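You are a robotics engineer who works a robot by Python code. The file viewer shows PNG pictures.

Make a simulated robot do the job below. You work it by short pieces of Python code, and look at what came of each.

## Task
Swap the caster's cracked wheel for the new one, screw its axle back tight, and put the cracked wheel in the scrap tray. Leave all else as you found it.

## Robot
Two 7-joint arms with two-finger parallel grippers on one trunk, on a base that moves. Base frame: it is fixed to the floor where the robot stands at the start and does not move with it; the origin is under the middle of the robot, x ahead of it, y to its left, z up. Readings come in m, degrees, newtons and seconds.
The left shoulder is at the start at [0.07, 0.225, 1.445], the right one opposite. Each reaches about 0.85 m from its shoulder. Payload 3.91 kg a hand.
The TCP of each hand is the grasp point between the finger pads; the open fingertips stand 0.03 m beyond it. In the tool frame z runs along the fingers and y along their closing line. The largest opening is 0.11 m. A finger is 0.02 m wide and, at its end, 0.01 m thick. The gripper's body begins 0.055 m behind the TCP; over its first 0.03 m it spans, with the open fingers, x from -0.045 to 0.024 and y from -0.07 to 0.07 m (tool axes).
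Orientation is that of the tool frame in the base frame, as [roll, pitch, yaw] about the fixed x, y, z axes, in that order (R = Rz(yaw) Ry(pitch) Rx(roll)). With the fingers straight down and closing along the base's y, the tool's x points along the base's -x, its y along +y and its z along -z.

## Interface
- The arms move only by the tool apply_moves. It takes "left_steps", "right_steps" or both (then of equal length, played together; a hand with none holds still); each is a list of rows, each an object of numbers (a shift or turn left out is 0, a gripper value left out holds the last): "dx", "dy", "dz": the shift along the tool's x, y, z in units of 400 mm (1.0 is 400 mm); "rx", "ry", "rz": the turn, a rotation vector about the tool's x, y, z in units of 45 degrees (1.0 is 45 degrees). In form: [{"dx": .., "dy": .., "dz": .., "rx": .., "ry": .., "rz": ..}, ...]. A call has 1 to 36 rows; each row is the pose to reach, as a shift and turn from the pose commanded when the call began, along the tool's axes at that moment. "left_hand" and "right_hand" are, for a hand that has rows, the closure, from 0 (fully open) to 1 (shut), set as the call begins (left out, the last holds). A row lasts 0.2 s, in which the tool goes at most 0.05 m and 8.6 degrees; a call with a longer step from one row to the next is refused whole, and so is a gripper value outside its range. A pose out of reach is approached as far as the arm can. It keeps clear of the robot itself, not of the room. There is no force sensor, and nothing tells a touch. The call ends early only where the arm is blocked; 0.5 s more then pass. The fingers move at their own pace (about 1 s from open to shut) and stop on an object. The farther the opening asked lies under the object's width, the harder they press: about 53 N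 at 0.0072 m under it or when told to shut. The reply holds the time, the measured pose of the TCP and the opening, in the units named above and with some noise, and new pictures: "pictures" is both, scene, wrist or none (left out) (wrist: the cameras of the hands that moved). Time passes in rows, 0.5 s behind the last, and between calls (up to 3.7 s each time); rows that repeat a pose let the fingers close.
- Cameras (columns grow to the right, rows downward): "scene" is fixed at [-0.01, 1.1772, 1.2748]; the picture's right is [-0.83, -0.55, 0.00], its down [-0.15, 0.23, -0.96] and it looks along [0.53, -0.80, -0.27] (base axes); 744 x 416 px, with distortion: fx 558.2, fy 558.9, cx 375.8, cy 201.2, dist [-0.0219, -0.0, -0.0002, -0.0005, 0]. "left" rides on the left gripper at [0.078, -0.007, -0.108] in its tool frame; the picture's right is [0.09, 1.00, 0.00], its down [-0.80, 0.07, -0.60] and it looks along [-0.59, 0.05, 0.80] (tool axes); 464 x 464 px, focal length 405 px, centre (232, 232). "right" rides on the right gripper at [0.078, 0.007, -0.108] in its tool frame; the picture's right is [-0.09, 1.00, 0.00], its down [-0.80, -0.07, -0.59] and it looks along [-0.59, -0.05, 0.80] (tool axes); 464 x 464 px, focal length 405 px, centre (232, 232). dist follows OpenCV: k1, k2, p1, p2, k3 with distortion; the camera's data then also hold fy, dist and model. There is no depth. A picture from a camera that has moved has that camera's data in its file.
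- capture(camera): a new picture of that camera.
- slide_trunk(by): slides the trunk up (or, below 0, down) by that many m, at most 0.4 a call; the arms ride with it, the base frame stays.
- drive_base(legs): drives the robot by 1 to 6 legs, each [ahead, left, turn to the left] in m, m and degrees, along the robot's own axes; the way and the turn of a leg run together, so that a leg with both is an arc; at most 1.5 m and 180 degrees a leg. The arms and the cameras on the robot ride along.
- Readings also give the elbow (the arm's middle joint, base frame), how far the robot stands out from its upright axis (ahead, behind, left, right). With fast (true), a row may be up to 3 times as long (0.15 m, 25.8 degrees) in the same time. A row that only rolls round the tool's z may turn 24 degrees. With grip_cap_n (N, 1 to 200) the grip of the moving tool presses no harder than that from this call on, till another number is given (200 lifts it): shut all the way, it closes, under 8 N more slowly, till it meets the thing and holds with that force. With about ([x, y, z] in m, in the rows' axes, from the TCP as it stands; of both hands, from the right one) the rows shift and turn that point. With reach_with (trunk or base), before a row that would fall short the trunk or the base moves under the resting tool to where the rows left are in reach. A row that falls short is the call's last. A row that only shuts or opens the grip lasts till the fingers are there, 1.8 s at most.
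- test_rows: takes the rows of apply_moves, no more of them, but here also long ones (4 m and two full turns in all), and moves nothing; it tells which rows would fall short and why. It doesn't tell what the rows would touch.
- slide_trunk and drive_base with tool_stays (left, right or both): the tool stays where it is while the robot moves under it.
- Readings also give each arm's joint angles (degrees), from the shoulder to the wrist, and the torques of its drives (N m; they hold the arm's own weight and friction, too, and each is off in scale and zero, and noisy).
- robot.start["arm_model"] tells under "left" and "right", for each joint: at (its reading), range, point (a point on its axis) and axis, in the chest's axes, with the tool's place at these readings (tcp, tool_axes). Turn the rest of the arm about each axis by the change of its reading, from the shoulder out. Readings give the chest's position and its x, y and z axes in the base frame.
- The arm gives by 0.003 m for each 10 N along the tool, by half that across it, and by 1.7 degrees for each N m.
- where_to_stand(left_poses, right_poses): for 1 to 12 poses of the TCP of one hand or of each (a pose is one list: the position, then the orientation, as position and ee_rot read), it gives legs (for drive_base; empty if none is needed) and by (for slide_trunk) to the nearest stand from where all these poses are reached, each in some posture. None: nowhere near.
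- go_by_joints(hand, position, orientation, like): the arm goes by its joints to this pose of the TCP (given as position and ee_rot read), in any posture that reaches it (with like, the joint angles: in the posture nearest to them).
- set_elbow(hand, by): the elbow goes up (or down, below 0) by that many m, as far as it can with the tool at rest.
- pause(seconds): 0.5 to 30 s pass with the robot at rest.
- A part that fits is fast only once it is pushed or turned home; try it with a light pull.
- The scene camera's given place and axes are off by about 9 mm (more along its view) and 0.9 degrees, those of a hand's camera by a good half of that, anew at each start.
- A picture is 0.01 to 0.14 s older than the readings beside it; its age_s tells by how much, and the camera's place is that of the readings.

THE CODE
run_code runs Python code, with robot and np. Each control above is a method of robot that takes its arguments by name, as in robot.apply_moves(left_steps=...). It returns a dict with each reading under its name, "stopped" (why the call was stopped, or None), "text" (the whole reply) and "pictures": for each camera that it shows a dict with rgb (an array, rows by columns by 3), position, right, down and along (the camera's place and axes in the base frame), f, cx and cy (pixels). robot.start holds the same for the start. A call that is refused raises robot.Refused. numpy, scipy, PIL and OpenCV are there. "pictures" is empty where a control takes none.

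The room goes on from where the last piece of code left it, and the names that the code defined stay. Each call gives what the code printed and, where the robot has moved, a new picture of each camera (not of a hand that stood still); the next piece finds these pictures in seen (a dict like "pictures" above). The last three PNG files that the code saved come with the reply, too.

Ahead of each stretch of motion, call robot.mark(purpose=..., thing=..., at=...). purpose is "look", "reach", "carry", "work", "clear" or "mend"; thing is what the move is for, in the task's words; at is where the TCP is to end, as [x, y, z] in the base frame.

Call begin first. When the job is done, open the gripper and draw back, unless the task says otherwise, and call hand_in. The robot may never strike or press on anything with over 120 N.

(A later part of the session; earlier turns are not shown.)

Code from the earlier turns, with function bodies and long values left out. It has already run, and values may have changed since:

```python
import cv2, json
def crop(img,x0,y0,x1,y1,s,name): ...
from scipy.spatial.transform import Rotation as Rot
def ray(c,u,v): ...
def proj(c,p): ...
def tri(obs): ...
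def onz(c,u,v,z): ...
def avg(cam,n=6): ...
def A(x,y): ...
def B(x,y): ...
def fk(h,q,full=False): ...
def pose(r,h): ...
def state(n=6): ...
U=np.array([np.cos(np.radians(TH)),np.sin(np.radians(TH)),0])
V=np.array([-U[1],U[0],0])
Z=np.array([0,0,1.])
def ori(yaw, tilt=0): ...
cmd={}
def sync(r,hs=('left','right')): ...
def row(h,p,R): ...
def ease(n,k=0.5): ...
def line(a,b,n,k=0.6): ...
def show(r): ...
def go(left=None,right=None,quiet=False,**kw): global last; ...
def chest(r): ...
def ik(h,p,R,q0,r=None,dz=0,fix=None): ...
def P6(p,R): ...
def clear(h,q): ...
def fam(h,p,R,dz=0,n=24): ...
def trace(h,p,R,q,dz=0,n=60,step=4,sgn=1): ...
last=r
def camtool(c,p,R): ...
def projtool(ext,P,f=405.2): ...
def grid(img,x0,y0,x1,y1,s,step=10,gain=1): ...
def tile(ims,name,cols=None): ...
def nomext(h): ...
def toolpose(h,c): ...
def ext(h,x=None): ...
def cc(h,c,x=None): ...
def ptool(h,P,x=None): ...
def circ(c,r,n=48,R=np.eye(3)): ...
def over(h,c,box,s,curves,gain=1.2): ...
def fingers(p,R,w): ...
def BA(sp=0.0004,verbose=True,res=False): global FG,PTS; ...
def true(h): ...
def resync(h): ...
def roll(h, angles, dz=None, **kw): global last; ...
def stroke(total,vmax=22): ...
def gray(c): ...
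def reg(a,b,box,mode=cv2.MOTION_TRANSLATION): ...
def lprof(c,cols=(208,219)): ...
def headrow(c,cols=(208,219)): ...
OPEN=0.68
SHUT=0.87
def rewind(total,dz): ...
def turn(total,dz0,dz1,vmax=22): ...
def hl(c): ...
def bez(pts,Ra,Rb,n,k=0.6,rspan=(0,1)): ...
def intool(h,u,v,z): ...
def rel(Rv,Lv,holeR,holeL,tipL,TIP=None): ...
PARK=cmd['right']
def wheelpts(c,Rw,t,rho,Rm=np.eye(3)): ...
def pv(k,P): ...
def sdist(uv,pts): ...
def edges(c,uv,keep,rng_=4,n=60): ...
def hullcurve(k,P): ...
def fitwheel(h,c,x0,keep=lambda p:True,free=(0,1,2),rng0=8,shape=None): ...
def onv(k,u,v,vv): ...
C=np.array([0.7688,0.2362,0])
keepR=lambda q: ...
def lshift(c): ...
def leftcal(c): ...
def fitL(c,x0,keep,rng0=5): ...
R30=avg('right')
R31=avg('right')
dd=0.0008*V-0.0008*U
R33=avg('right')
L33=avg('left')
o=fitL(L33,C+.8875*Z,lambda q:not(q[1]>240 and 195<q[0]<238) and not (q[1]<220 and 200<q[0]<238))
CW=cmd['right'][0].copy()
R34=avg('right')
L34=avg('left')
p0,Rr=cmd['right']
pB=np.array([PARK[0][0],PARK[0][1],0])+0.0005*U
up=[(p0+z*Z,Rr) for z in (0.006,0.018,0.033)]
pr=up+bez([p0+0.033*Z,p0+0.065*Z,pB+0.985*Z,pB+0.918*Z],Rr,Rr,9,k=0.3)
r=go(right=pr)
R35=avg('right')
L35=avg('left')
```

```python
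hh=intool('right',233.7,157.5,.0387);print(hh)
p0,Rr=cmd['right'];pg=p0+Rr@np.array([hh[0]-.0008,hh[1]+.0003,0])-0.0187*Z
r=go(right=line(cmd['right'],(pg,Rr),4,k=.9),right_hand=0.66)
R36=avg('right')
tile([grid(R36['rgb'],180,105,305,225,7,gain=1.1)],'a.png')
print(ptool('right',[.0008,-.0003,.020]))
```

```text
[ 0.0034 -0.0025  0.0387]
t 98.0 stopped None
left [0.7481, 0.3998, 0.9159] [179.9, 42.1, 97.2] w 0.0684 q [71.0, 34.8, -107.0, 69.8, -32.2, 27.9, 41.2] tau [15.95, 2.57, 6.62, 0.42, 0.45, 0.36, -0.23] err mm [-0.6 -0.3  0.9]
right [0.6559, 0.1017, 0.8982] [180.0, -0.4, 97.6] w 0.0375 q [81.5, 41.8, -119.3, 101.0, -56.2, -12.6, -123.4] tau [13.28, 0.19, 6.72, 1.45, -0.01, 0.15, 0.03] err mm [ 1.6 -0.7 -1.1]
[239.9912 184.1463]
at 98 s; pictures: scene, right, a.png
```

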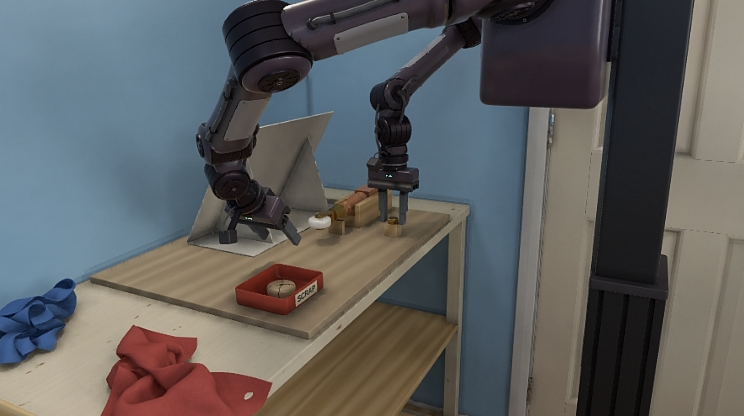

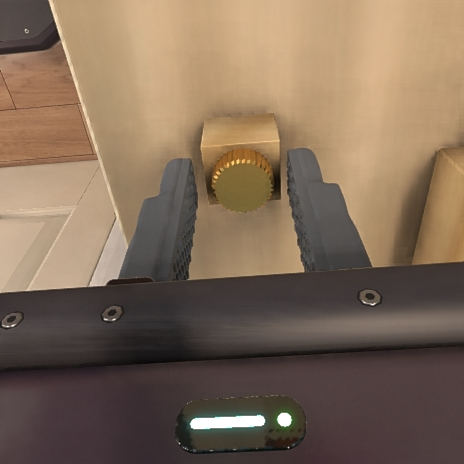

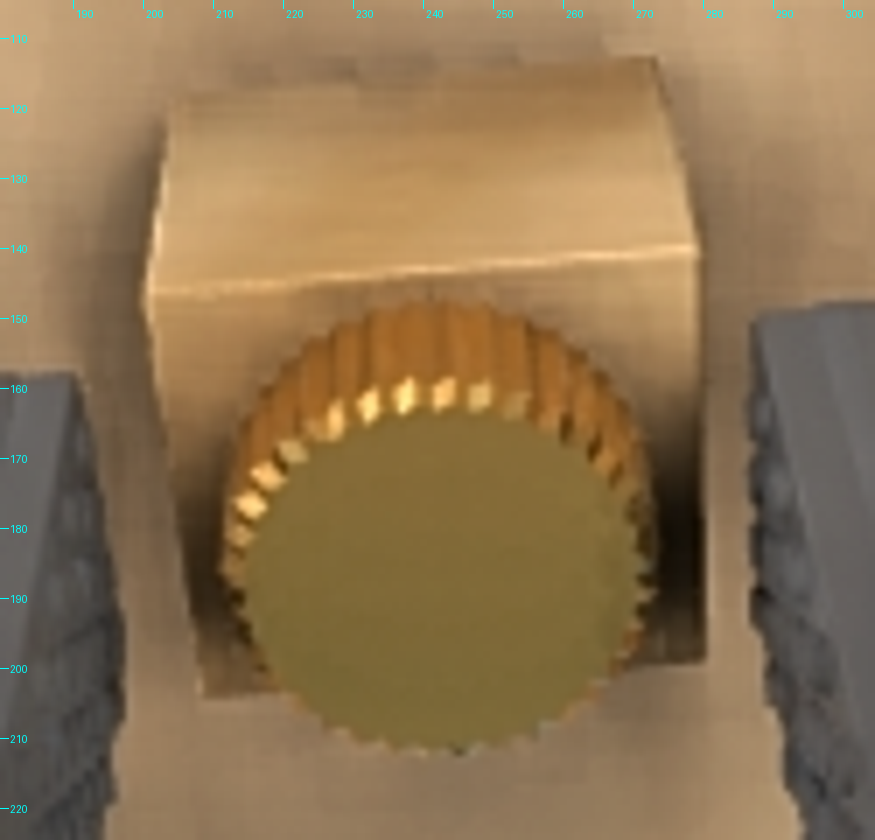

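```python
p0,Rr=cmd['right'];p1=p0+Rr@np.array([-.0005,.0007,0])
r=go(right=[(p1,Rr)],quiet=True)
r=go(right=[(p1,Rr)],right_hand=SHUT,quiet=True);print(r['right_grip_width'])
R37=avg('right',3)
Rt=ori(130)
pA=np.array([CW[0],CW[1],0])+0.0008*U+0.980*Z
up=[(p1+z*Z,Rr) for z in (0.004,0.012,0.024,0.038)]
pr=up+bez([p1+0.038*Z,p1+0.11*Z,pA+0.02*Z-0.03*V-0.03*U,pA+0.012*Z,pA],Rr,Rt,10,k=0.35)
print([ (round(x[0]@V,3),round(x[0]@U,3),round(x[0][2],3)) for x in pr])
t=robot.test_rows(right_steps=[row('right',*x) for x in pr])['text'];print(t)
if 0.021<r['right_grip_width']<0.026 and 'short' not in t:
    robot.mark(purpose="carry",thing="caster's axle",at=[pA[0],pA[1],0.939])
    r=go(right=pr)
    R38=avg('right');L38=avg('left')
    tile([grid(R38['rgb'],190,85,290,215,7,gain=1.2),grid(L38['rgb'],175,205,265,305,9,gain=1.2)],'a.png')
```

```text
0.0229
[(np.float64(0.016), np.float64(0.663), np.float64(0.903)), (np.float64(0.016), np.float64(0.663), np.float64(0.911)), (np.float64(0.016), np.float64(0.663), np.float64(0.923)), (np.float64(0.016), np.float64(0.663), np.float64(0.937)), (np.float64(0.017), np.float64(0.665), np.float64(0.953)), (np.float64(0.024), np.float64(0.672), np.float64(0.968)), (np.float64(0.036), np.float64(0.686), np.float64(0.981)), (np.float64(0.05), np.float64(0.702), np.float64(0.989)), (np.float64(0.066), np.float64(0.72), np.float64(0.993)), (np.float64(0.082), np.float64(0.738), np.float64(0.995)), (np.float64(0.098), np.float64(0.755), np.float64(0.995)), (np.float64(0.112), np.float64(0.771), np.float64(0.993)), (np.float64(0.125), np.float64(0.784), np.float64(0.989)), (np.float64(0.133), np.float64(0.793), np.float64(0.98))]
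every row is in reach
t 103.2 stopped None
left [0.7485, 0.4008, 0.916] [179.9, 42.1, 97.2] w 0.0684 q [71.1, 35.0, -106.9, 70.2, -32.2, 27.8, 41.2] tau [15.77, 1.63, 6.59, 0.52, 0.49, 0.4, -0.23] err mm [-0.2  0.7  1. ]
right [0.7697, 0.2335, 0.9804] [179.7, 0.1, 129.9] w 0.0229 q [91.2, 14.2, -116.1, 73.5, -65.0, 7.8, -151.7] tau [17.36, -0.78, 7.06, -1.54, -0.05, 0.1, 0.04] err mm [ 1.  -1.7  0.4]
at 103 s; pictures: scene, right, a.png
```

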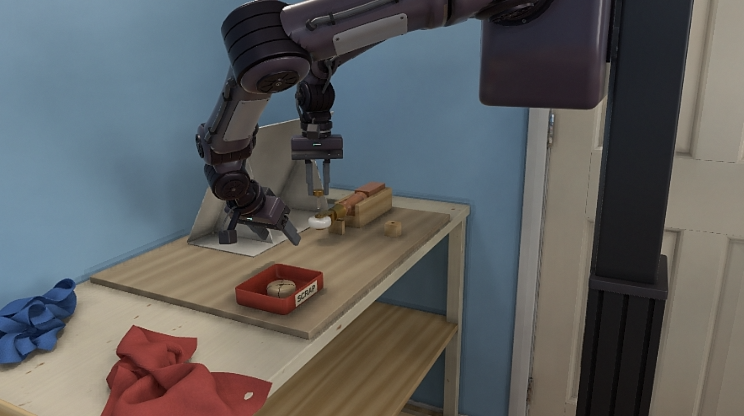

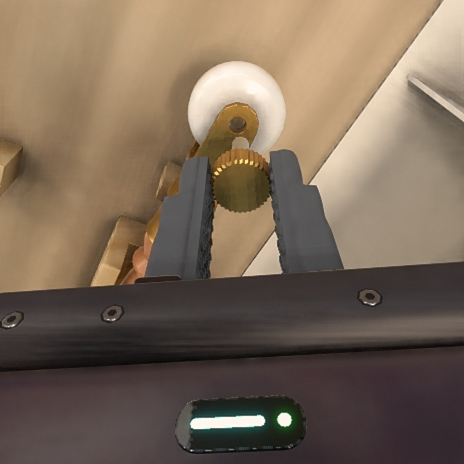

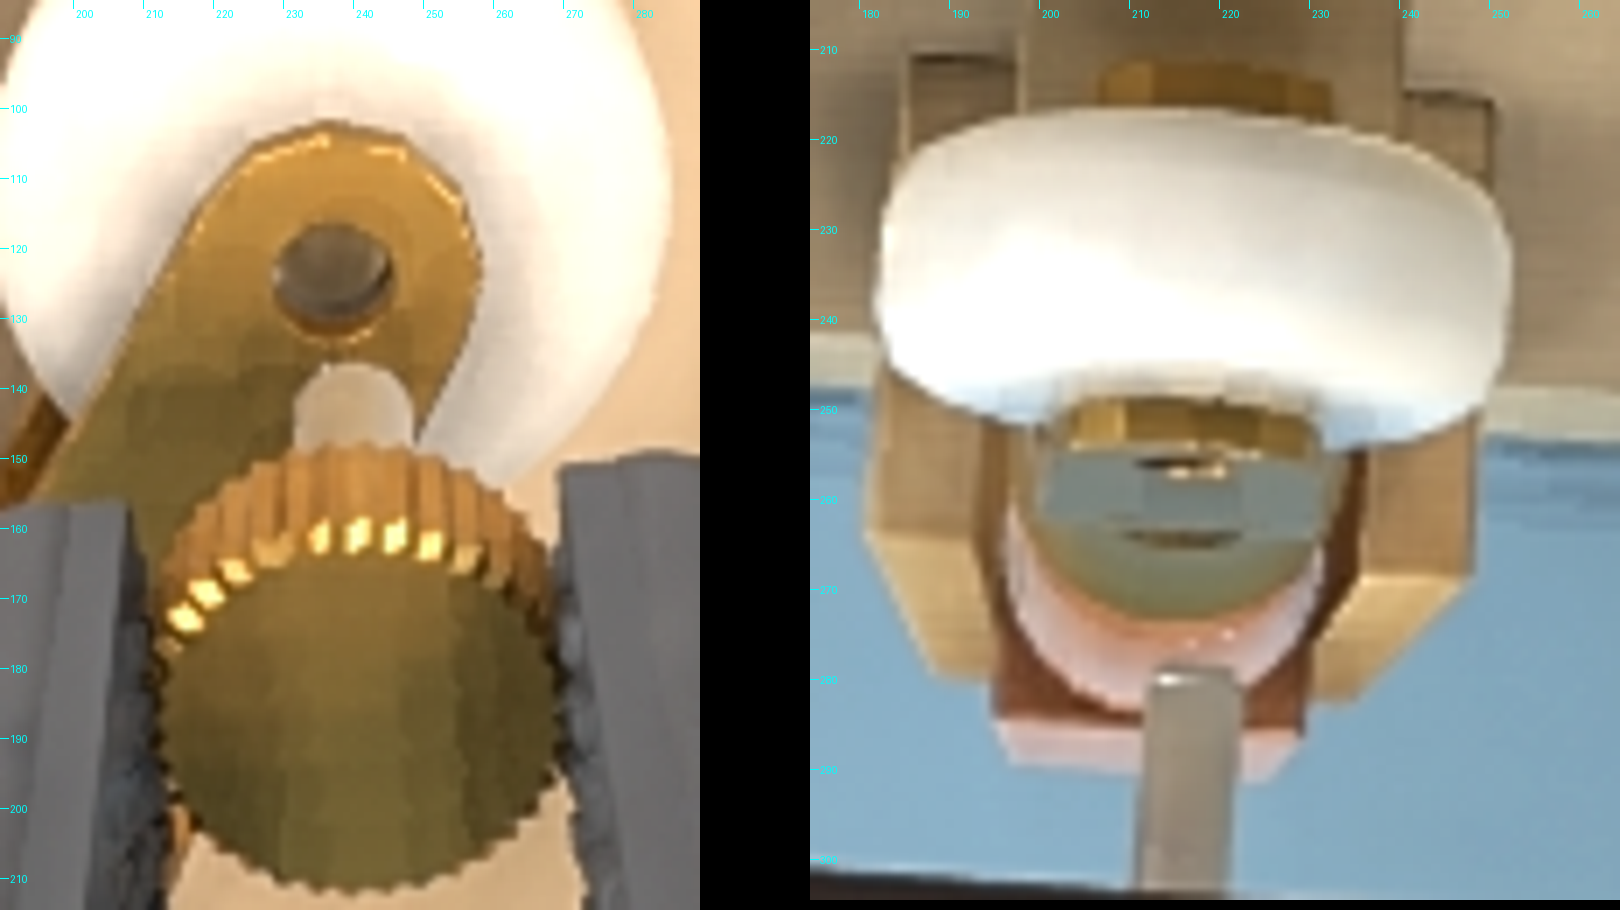

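```python
def offs(Rv,Lv,tipR,tipL,holeR,holeL):
    kR=cc('right',Rv);kL=leftcal(Lv)[0]
    hole=onz(kR,*holeR,.9020);o=proj(kL,hole)-holeL
    tip,e=tri([(kR,*tipR),(kL,*(np.array(tipL)+o))]);d=hole-tip;p,R=toolpose('right',Rv)
    print('hole',hole,'left off',o,'res',e,'tip in tool',R.T@(tip-p),'d',d,'u,v',round(d@U,4),round(d@V,4));return d
d=offs(R38,L38,(240,143.5),(217.2,279.2),(237.2,124.2),(215.5,256.1))
```

```text
hole [0.7666 0.2362 0.902 ] left off [-3.0093 -0.2752] res [0.0001, 0.0001] tip in tool [-0.001   0.0003  0.0618] d [-0.0027  0.0019 -0.0166] u,v -0.0025 0.0022
at 103 s; pictures: none, as the robot has not moved
```

```python
p0,Rr=cmd['right']
r=go(right=line(cmd['right'],(p0+[d[0],d[1],-0.0138],Rr),3),quiet=True)
R39=avg('right');L39=avg('left')
tile([grid(R39['rgb'],210,105,270,165,13,gain=1.2,step=5),grid(L39['rgb'],190,235,245,295,13,gain=1.2,step=5)],'a.png')
```

```text
at 104 s; pictures: scene, right, a.png
```

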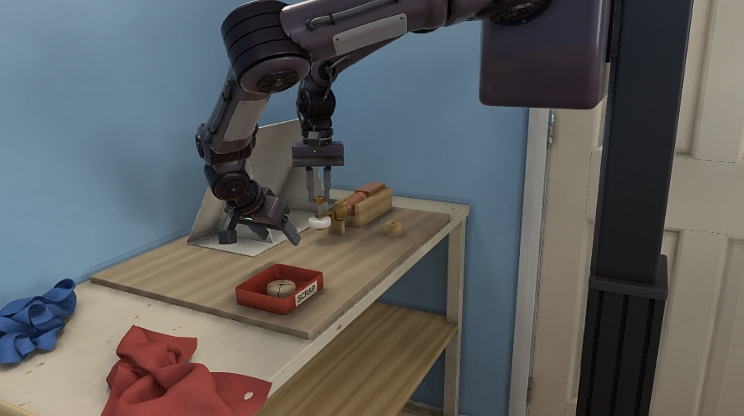

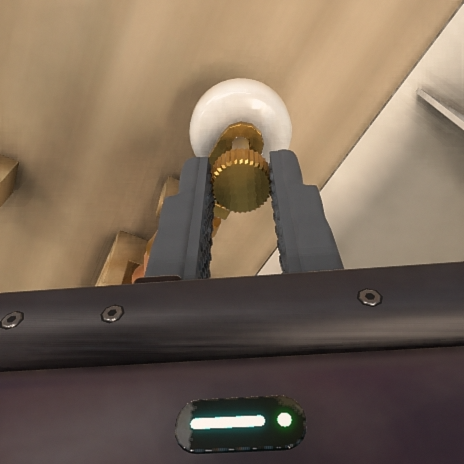

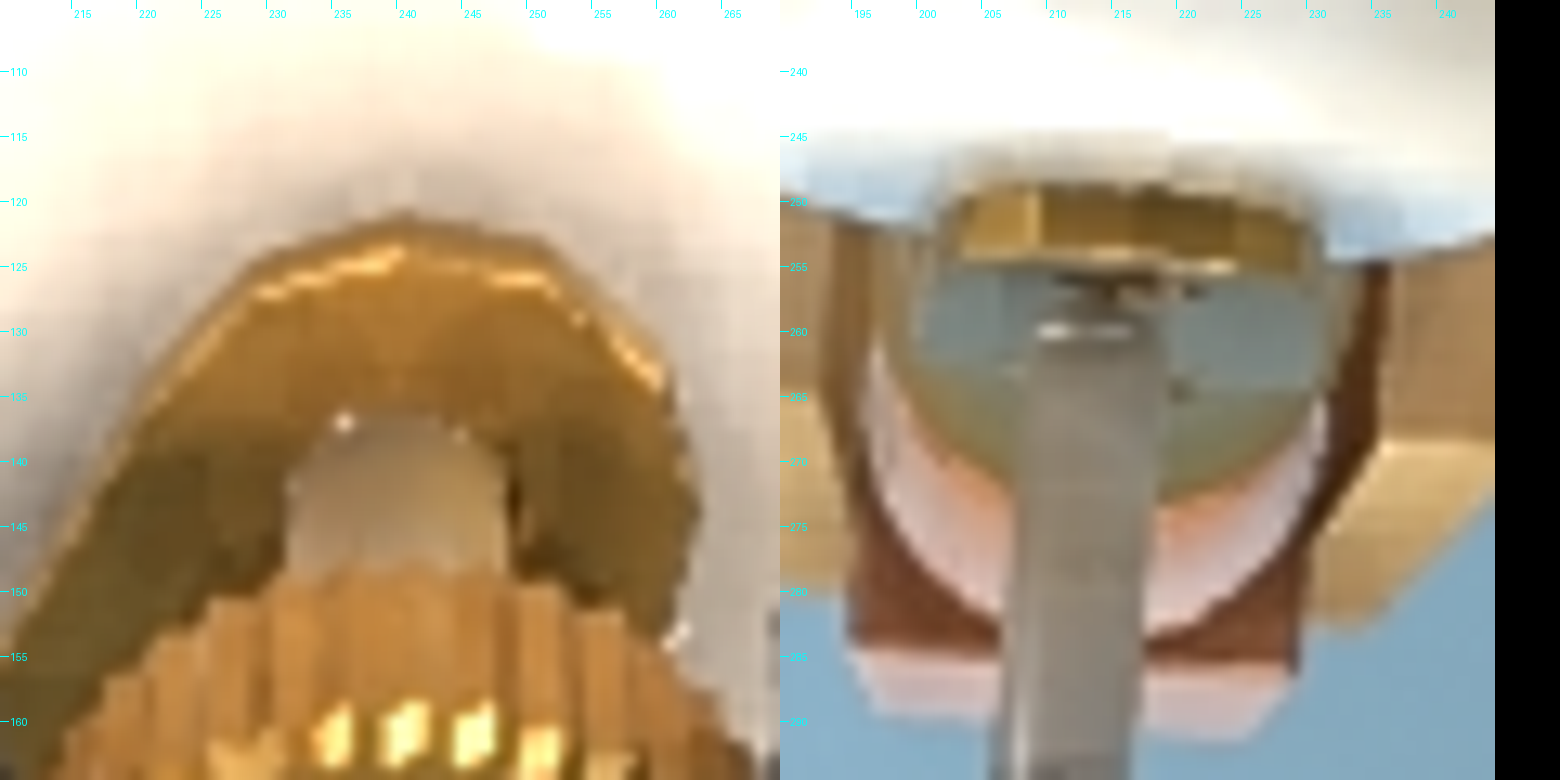

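```python
print(lshift(L38),lshift(L39))
d=offs(R39,L39,(240,143.5),(214.0,259.7),(240.9,144.9),(215.7,256.2))
```

```text
(array([-0.313 , -0.1045], dtype=float32), 0.9022391378888251) (array([-0.3534,  0.0281], dtype=float32), 0.8446333039210325)
hole [0.768  0.2357 0.902 ] left off [-1.5725  0.0195] res [0.0002, 0.0002] tip in tool [-0.0009  0.0004  0.0616] d [ 0.0014 -0.0014 -0.0029] u,v 0.0012 -0.0016
at 104 s; pictures: none, as the robot has not moved
```

```python
p0,Rr=cmd['right'];dd=0.0013*U-0.0016*V-0.0008*Z
r=go(right=[(p0+dd*f,Rr) for f in (.7,1)],quiet=True)
R40=avg('right');L40=avg('left');print(reg(R39,R40,(222,115,265,133)),lshift(L40))
tile([grid(R40['rgb'],210,105,270,165,13,gain=1.2,step=5),grid(L40['rgb'],190,235,245,295,13,gain=1.2,step=5)],'a.png')
```

```text
(array([ 0.6207, -1.7026], dtype=float32), 0.89660653433536) (array([-0.2762, -0.0639], dtype=float32), 0.814672527519245)
at 105 s; pictures: scene, a.png
```

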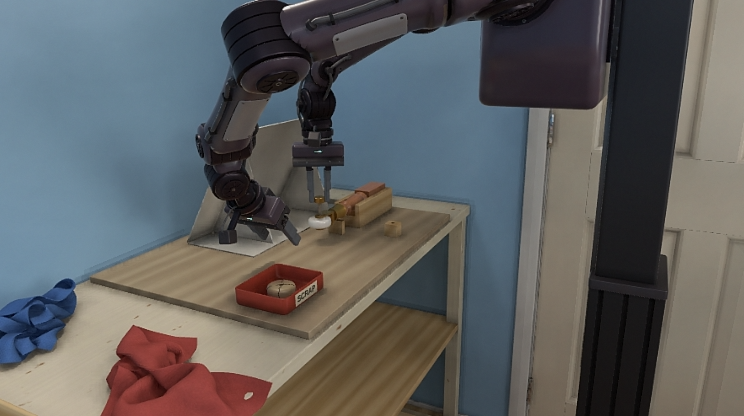

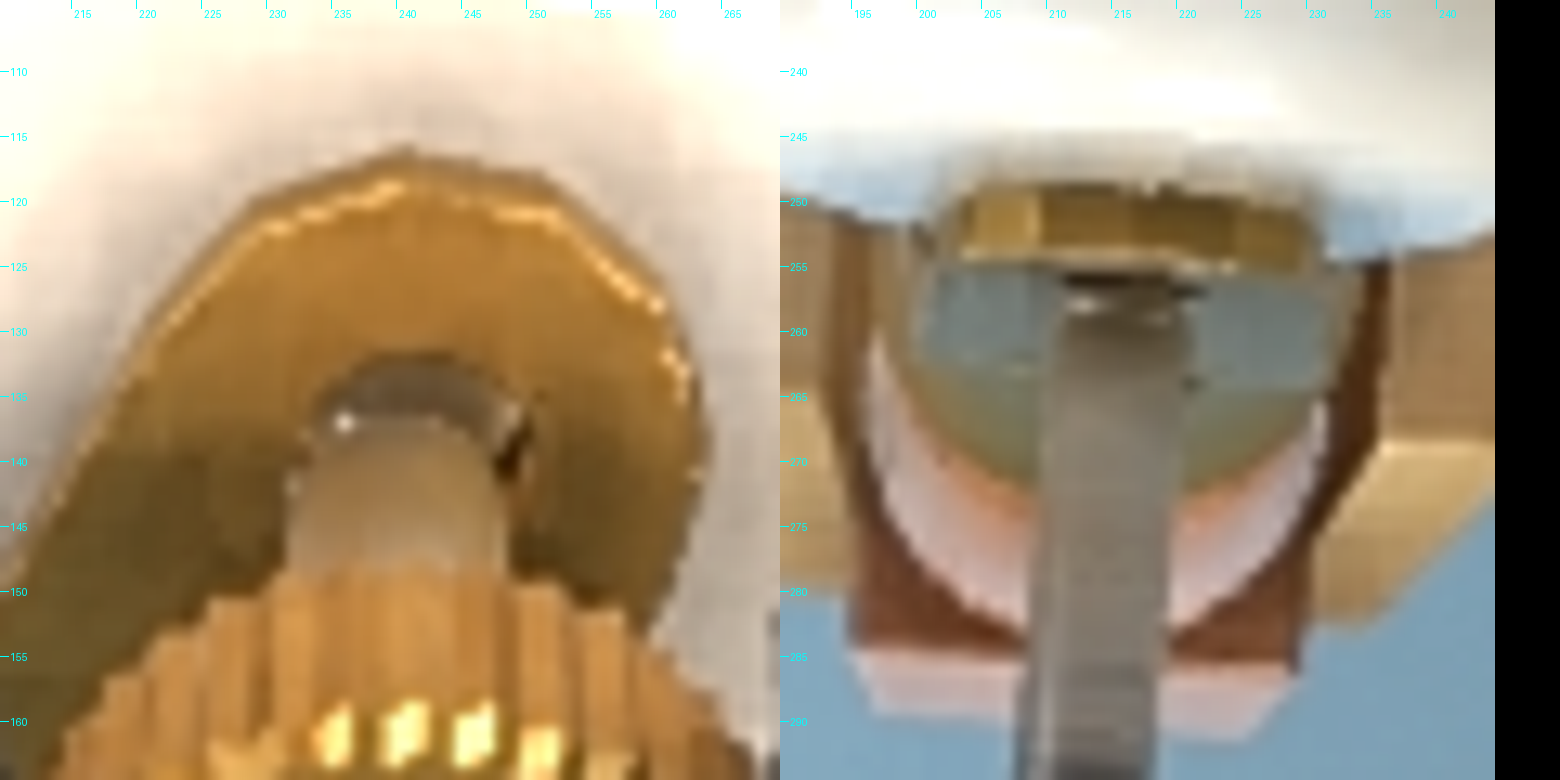

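```python
p0,Rr=cmd['right'];dd=0.0010*V-0.0002*U
robot.mark(purpose="work",thing="caster's axle",at=[p0[0],p0[1],0.939])
r=go(right=[(p0+dd-z*Z,Rr) for z in (0.0003,0.0015,0.003,0.0045)])
R41=avg('right');L41=avg('left');print(lshift(L41))
tile([grid(R41['rgb'],180,70,300,220,6,gain=1.1),grid(L41['rgb'],175,210,260,305,9,gain=1.2)],'a.png')
```

```text
t 106.0 stopped None
left [0.7486, 0.4006, 0.9159] [179.9, 42.1, 97.2] w 0.0684 q [71.1, 35.0, -106.9, 70.2, -32.2, 27.7, 41.2] tau [16.08, 2.77, 6.65, 1.11, 0.52, 0.28, -0.27] err mm [-0.1  0.5  0.9]
right [0.7659, 0.2353, 0.9598] [179.6, 0.1, 129.8] w 0.0229 q [89.1, 13.4, -117.0, 72.2, -63.2, 6.6, -151.8] tau [16.59, -0.08, 6.87, -0.59, -0.03, 0.38, 0.01] err mm [-1.2 -1.3 -1.1]
(array([-0.49  ,  0.0481], dtype=float32), 0.7639494281329399)
at 106 s; pictures: scene, right, a.png
```

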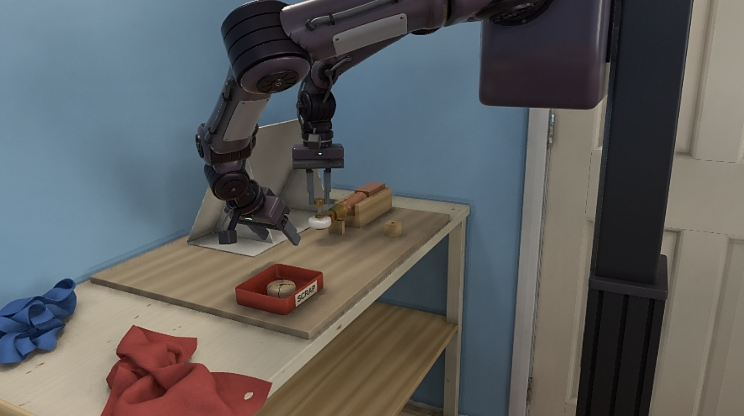

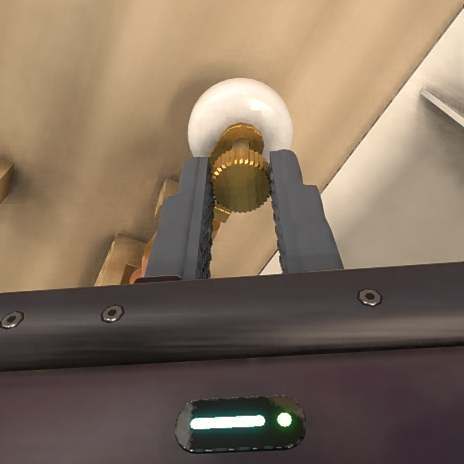

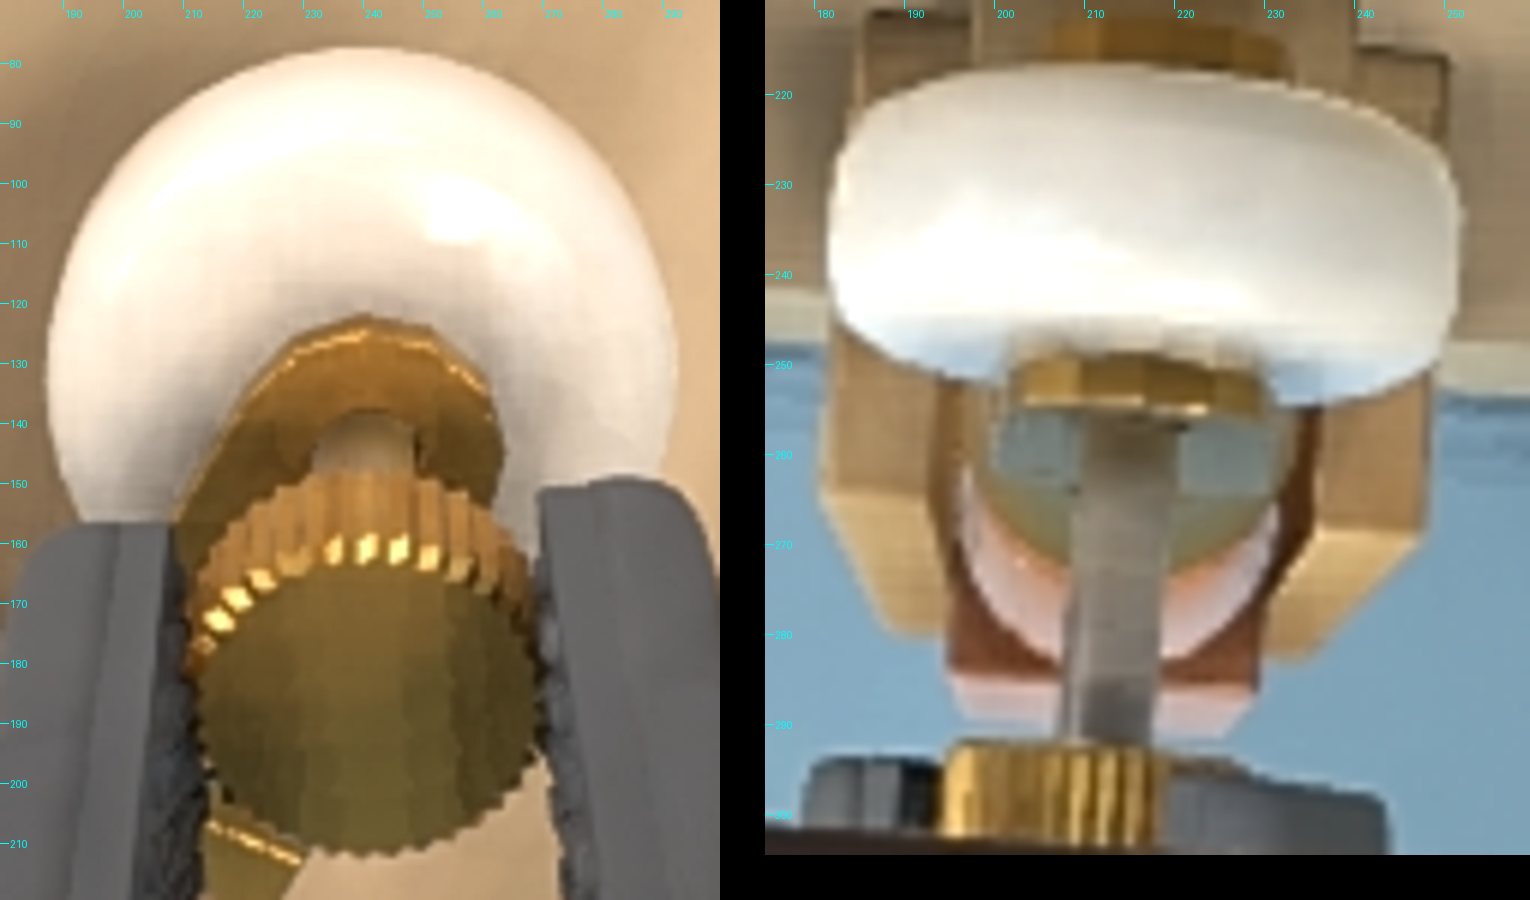

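```python
p0,Rr=cmd['right']
r=go(right=[(p0-z*Z,Rr) for z in (0.001,0.0025,0.0045,0.0065)])
R42=avg('right');L42=avg('left');print(reg(L41,L42,(180,212,255,246)),reg(L41,L42,(190,287,225,299)))
tile([grid(R42['rgb'],180,70,300,220,6,gain=1.1),grid(L42['rgb'],175,210,260,305,9,gain=1.2)],'a.png')
```

```text
t 107.2 stopped None
left [0.7484, 0.4008, 0.916] [179.9, 42.1, 97.2] w 0.0684 q [71.1, 35.0, -106.9, 70.2, -32.2, 27.7, 41.2] tau [15.99, 1.81, 6.59, 0.32, 0.51, 0.36, -0.24] err mm [-0.3  0.7  1. ]
right [0.7669, 0.2354, 0.9534] [179.8, 0.0, 129.8] w 0.0229 q [88.3, 12.8, -117.4, 71.1, -62.6, 6.6, -152.2] tau [17.12, -0.67, 6.88, -1.21, 0.13, 0.17, 0.03] err mm [-0.2 -1.2 -1. ]
(array([ 0.0074, -0.1813], dtype=float32), 0.9977650918095194) (array([ 1.3723, -9.6169], dtype=float32), 0.7161017190858916)
at 107 s; pictures: scene, right, a.png
```

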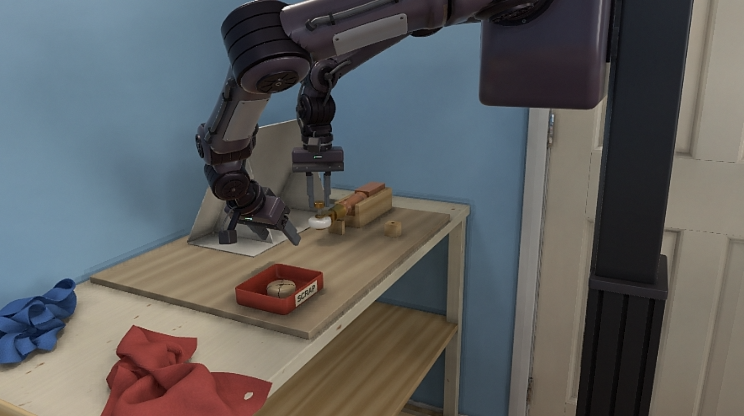

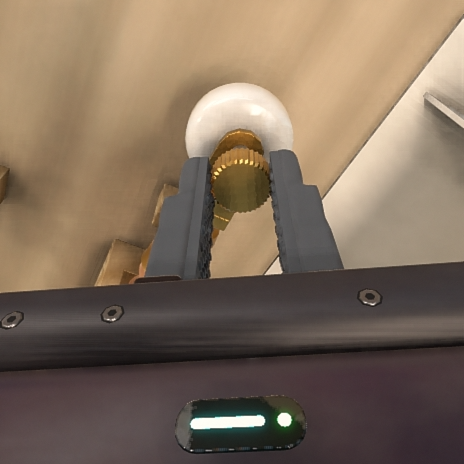

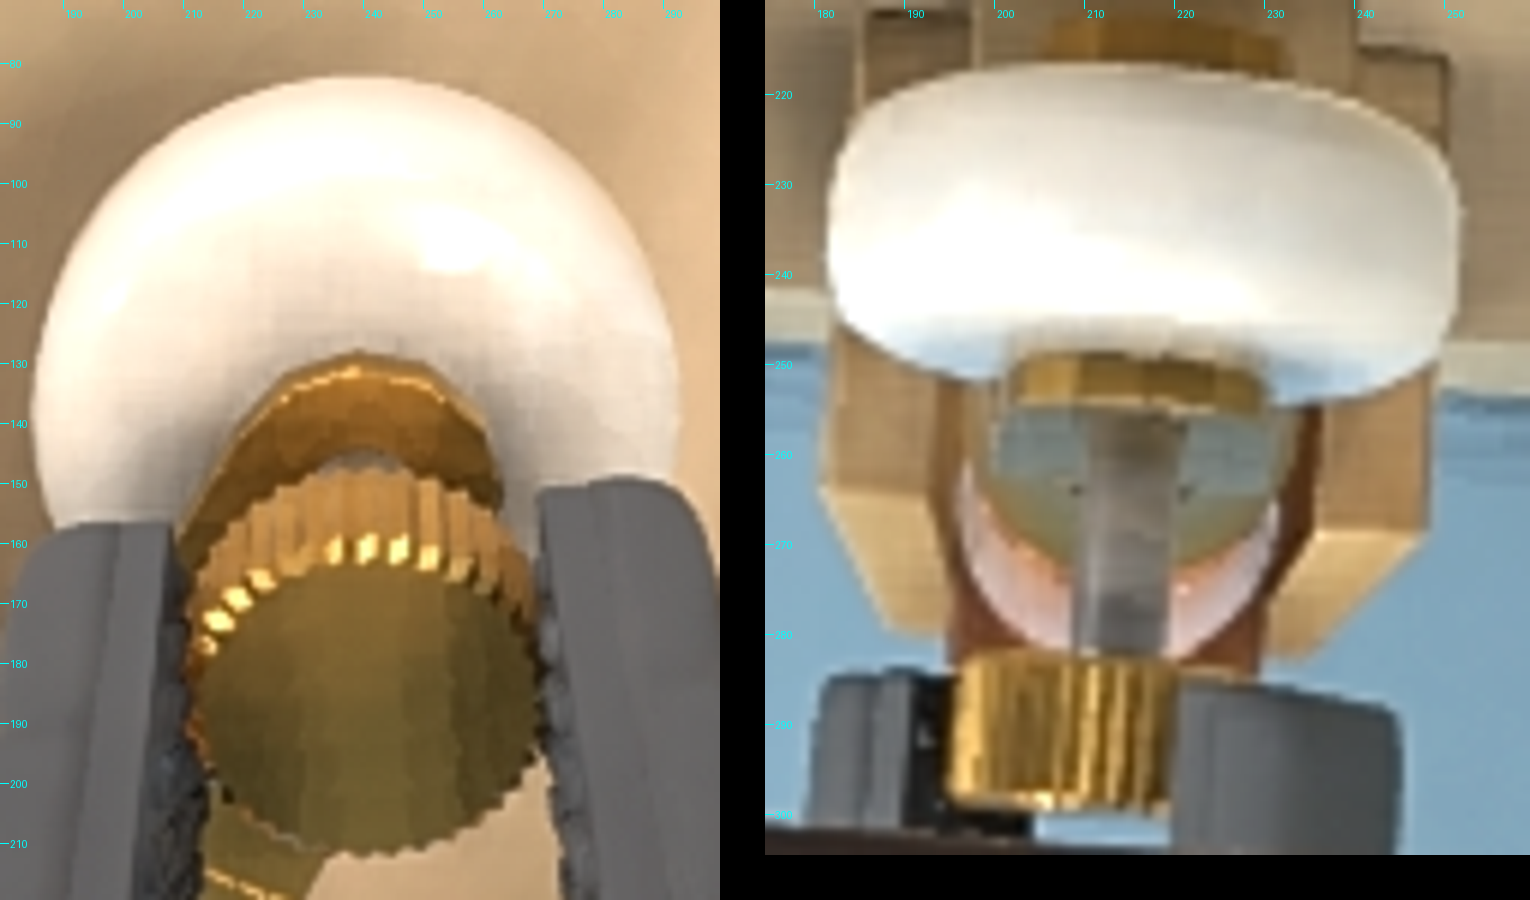

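```python
p0,Rr=cmd['right']
r=go(right=[(p0-z*Z,Rr) for z in (0.002,0.006,0.010,0.013,0.015,0.016)])
R43=avg('right');L43=avg('left')
def lreg(c):
    d,q=reg(L42,c,(180,190,255,228))
    im=cv2.warpAffine(c['rgb'].astype(np.float32),np.array([[1,0,-d[0]],[0,1,-d[1]]],np.float32),(464,464),flags=cv2.INTER_CUBIC)
    return d,np.clip(im,0,255).astype(np.uint8)
def hl2(c,cols=(204,211)):
    d,im=lreg(c);s=im[262:301,cols[0]:cols[1]].astype(float).mean((1,2));i=np.argmax(s[2:-2])+2;w=s[i-2:i+3]-s[i-2:i+3].min()
    return round(262+float((w*np.arange(i-2,i+3)).sum()/w.sum()),2),np.round(d,2)
print(hl2(L42),hl2(L43))
tile([grid(R43['rgb'],180,80,300,220,6,gain=1.1),grid(lreg(L43)[1],180,235,250,295,12,gain=1.2,step=5)],'a.png')
```

```text
t 108.5 stopped None
left [0.7483, 0.4007, 0.9161] [179.9, 42.1, 97.2] w 0.0684 q [71.1, 35.0, -106.9, 70.2, -32.2, 27.7, 41.2] tau [15.68, 2.63, 6.44, 0.57, 0.51, 0.37, -0.25] err mm [-0.4  0.6  1.1]
right [0.7655, 0.2344, 0.938] [179.9, 0.2, 129.9] w 0.0229 q [86.7, 12.0, -118.2, 69.2, -61.5, 6.4, -152.8] tau [16.23, -0.87, 6.32, -1.42, 0.5, -0.1, -0.02] err mm [-1.6 -2.2 -0.4]
(298.69, array([0., 0.], dtype=float32)) (277.34, array([-0.75,  0.11], dtype=float32))
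at 109 s; pictures: scene, right, a.png
```

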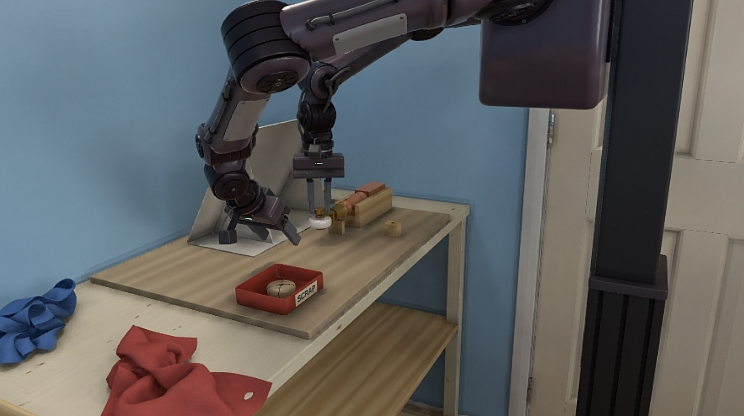

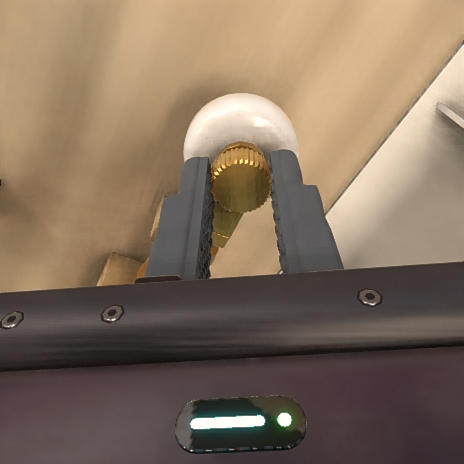

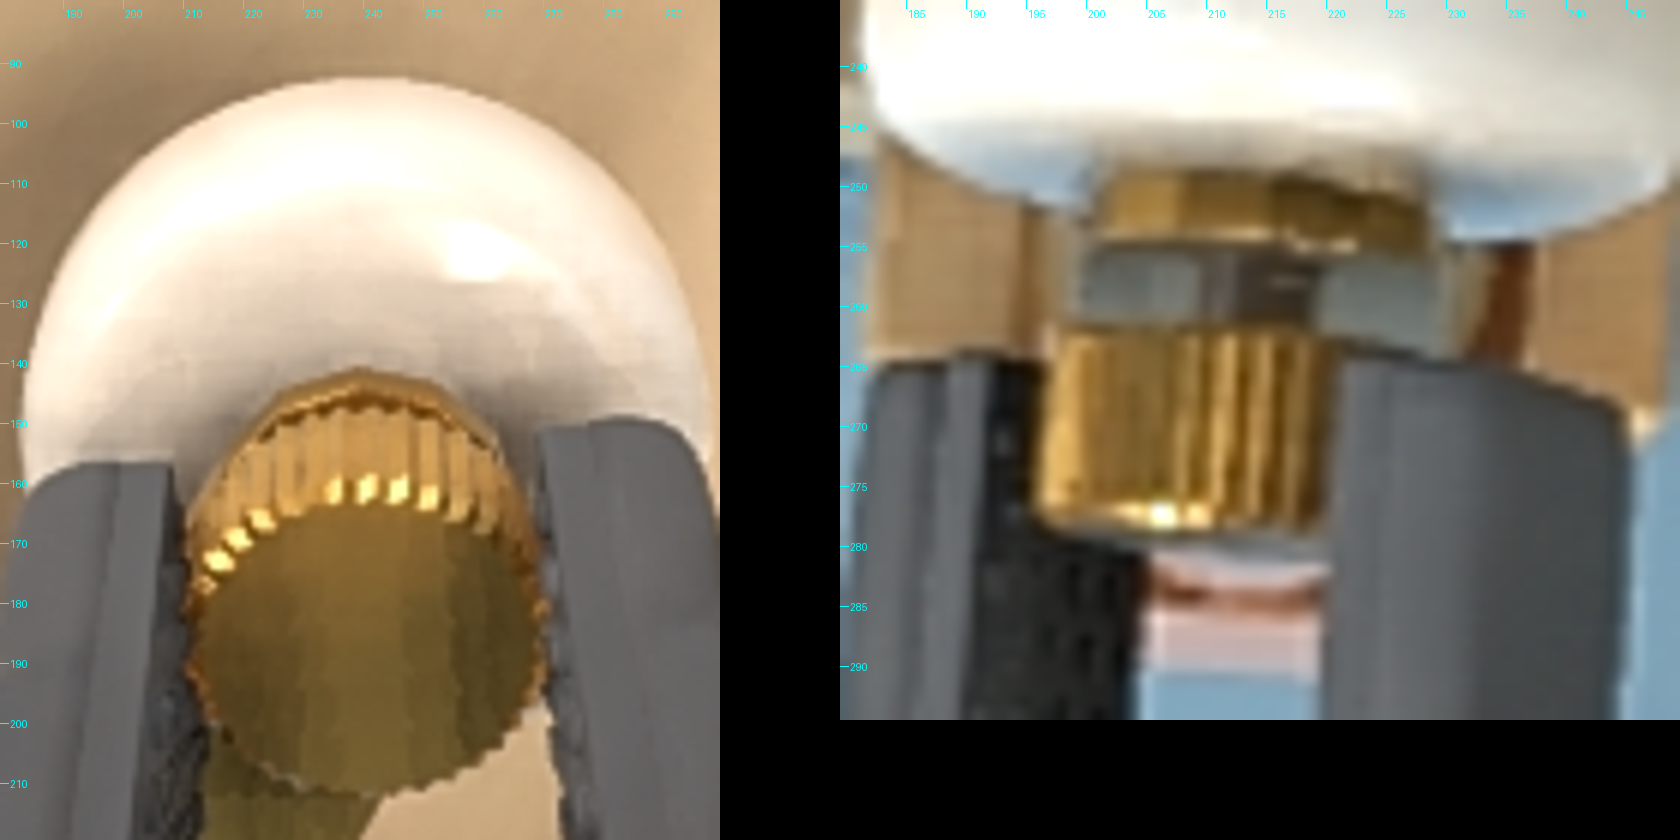

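```python
def roll2(angles,shifts,**kw):
    global last
    p,R=cmd['right'];rows=[]
    for a,s in zip(angles,shifts):
        d=R.T@np.array(s,float)/0.4;rows.append(dict(dx=float(d[0]),dy=float(d[1]),dz=float(d[2]),rz=float(-a/45)))
    r=robot.apply_moves(right_steps=rows,**kw);last=r
    cmd['right']=(p+np.array(shifts[-1],float),R@Rot.from_euler('z',-angles[-1],degrees=True).as_matrix());h='right'
    print('t',r['t'],r['stopped'],r[h+'_position'],r[h+'_ee_rot'],'w',r[h+'_grip_width'],'q',r[h+'_joint angles'],'tau',r[h+'_joint torques'],'cmd',cmd['right'][0])
    if r['stopped'] or 'short' in r['text'] or 'reach' in r['text']: print(r['text'])
    return r
a=stroke(-310,20);s0=np.array([.0008,-.0003,-.001])
robot.mark(purpose="work",thing="caster's axle",at=[0.768,0.2363,0.934])
r=roll2(a,[s0]*(len(a)-1)+[s0-.0004*Z])
R44=avg('right');L44=avg('left')
tile([grid(R44['rgb'],180,80,300,220,6,gain=1.1),grid(lreg(L44)[1],180,235,250,295,12,gain=1.2,step=5)],'a.png');print(lreg(L44)[0])
```

```text
t 112.5 None [0.7665, 0.2355, 0.9376] [-179.7, 0.2, 179.9] w 0.0229 q [70.2, 15.1, -88.3, 62.1, -77.5, -15.4, 142.4] tau [15.78, -0.94, 6.29, 1.67, 0.52, 0.27, 0.03] cmd [0.7679 0.2363 0.937 ]
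[ 0.3257 -0.1833]
at 112 s; pictures: scene, right, a.png
```

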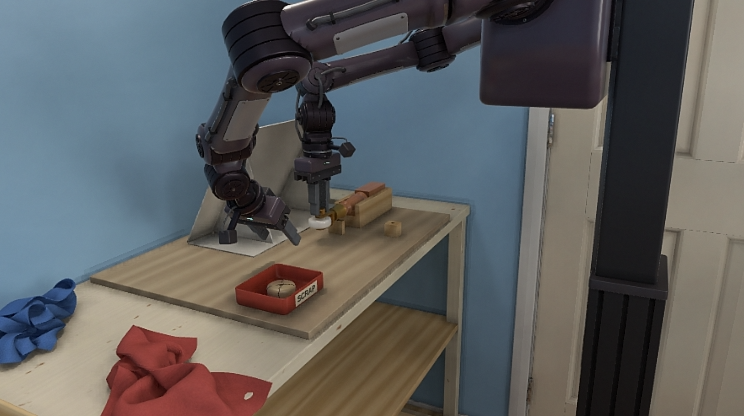

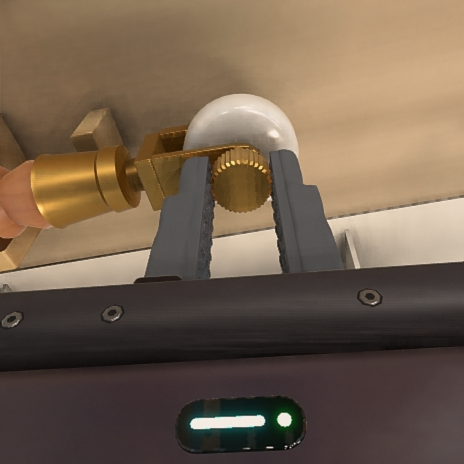

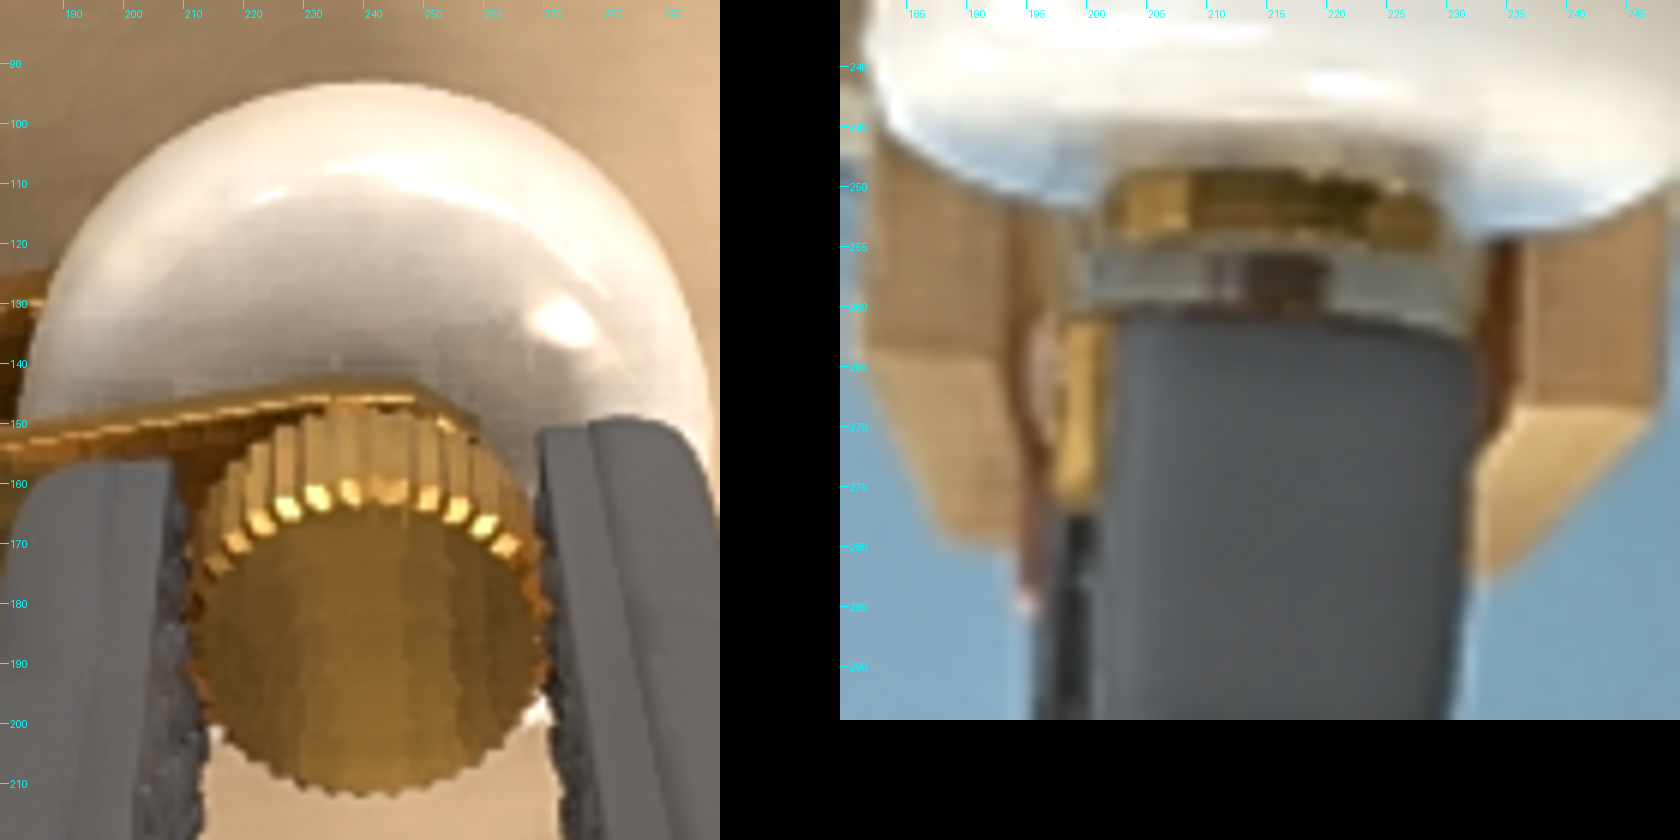

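```python
def rewind2(total,s):
    a=[0]+stroke(total,23);s=np.array(s,float)
    if abs(a[1])>8.4: a=[0,np.sign(total)*8]+a[1:]
    return roll2(a,[0*s]+[s]*(len(a)-1),right_hand=OPEN)
def turn2(total,s0,s1,vmax=21):
    a=stroke(total,vmax);s0=np.array(s0,float)
    return roll2([0]+a,[0*s0]+[s0]*(len(a)-1)+[np.array(s1,float)],right_hand=SHUT)
r=rewind2(310,[0,0,.0008])
R45=avg('right');L45=avg('left');print(hl2(L45))
tile([grid(R45['rgb'],180,80,300,220,6,gain=1.1),grid(lreg(L45)[1],180,235,250,295,12,gain=1.2,step=5)],'a.png')
```

```text
t 116.7 None [0.766, 0.2358, 0.9375] [179.8, 0.1, 130.1] w 0.035 q [93.1, 8.2, -130.3, 71.8, -52.1, 14.1, -145.3] tau [17.26, 0.34, 5.67, -2.17, 0.02, 0.03, 0.06] cmd [0.7679 0.2363 0.9378]
(276.24, array([0.18, 0.19], dtype=float32))
at 117 s; pictures: scene, right, a.png
```

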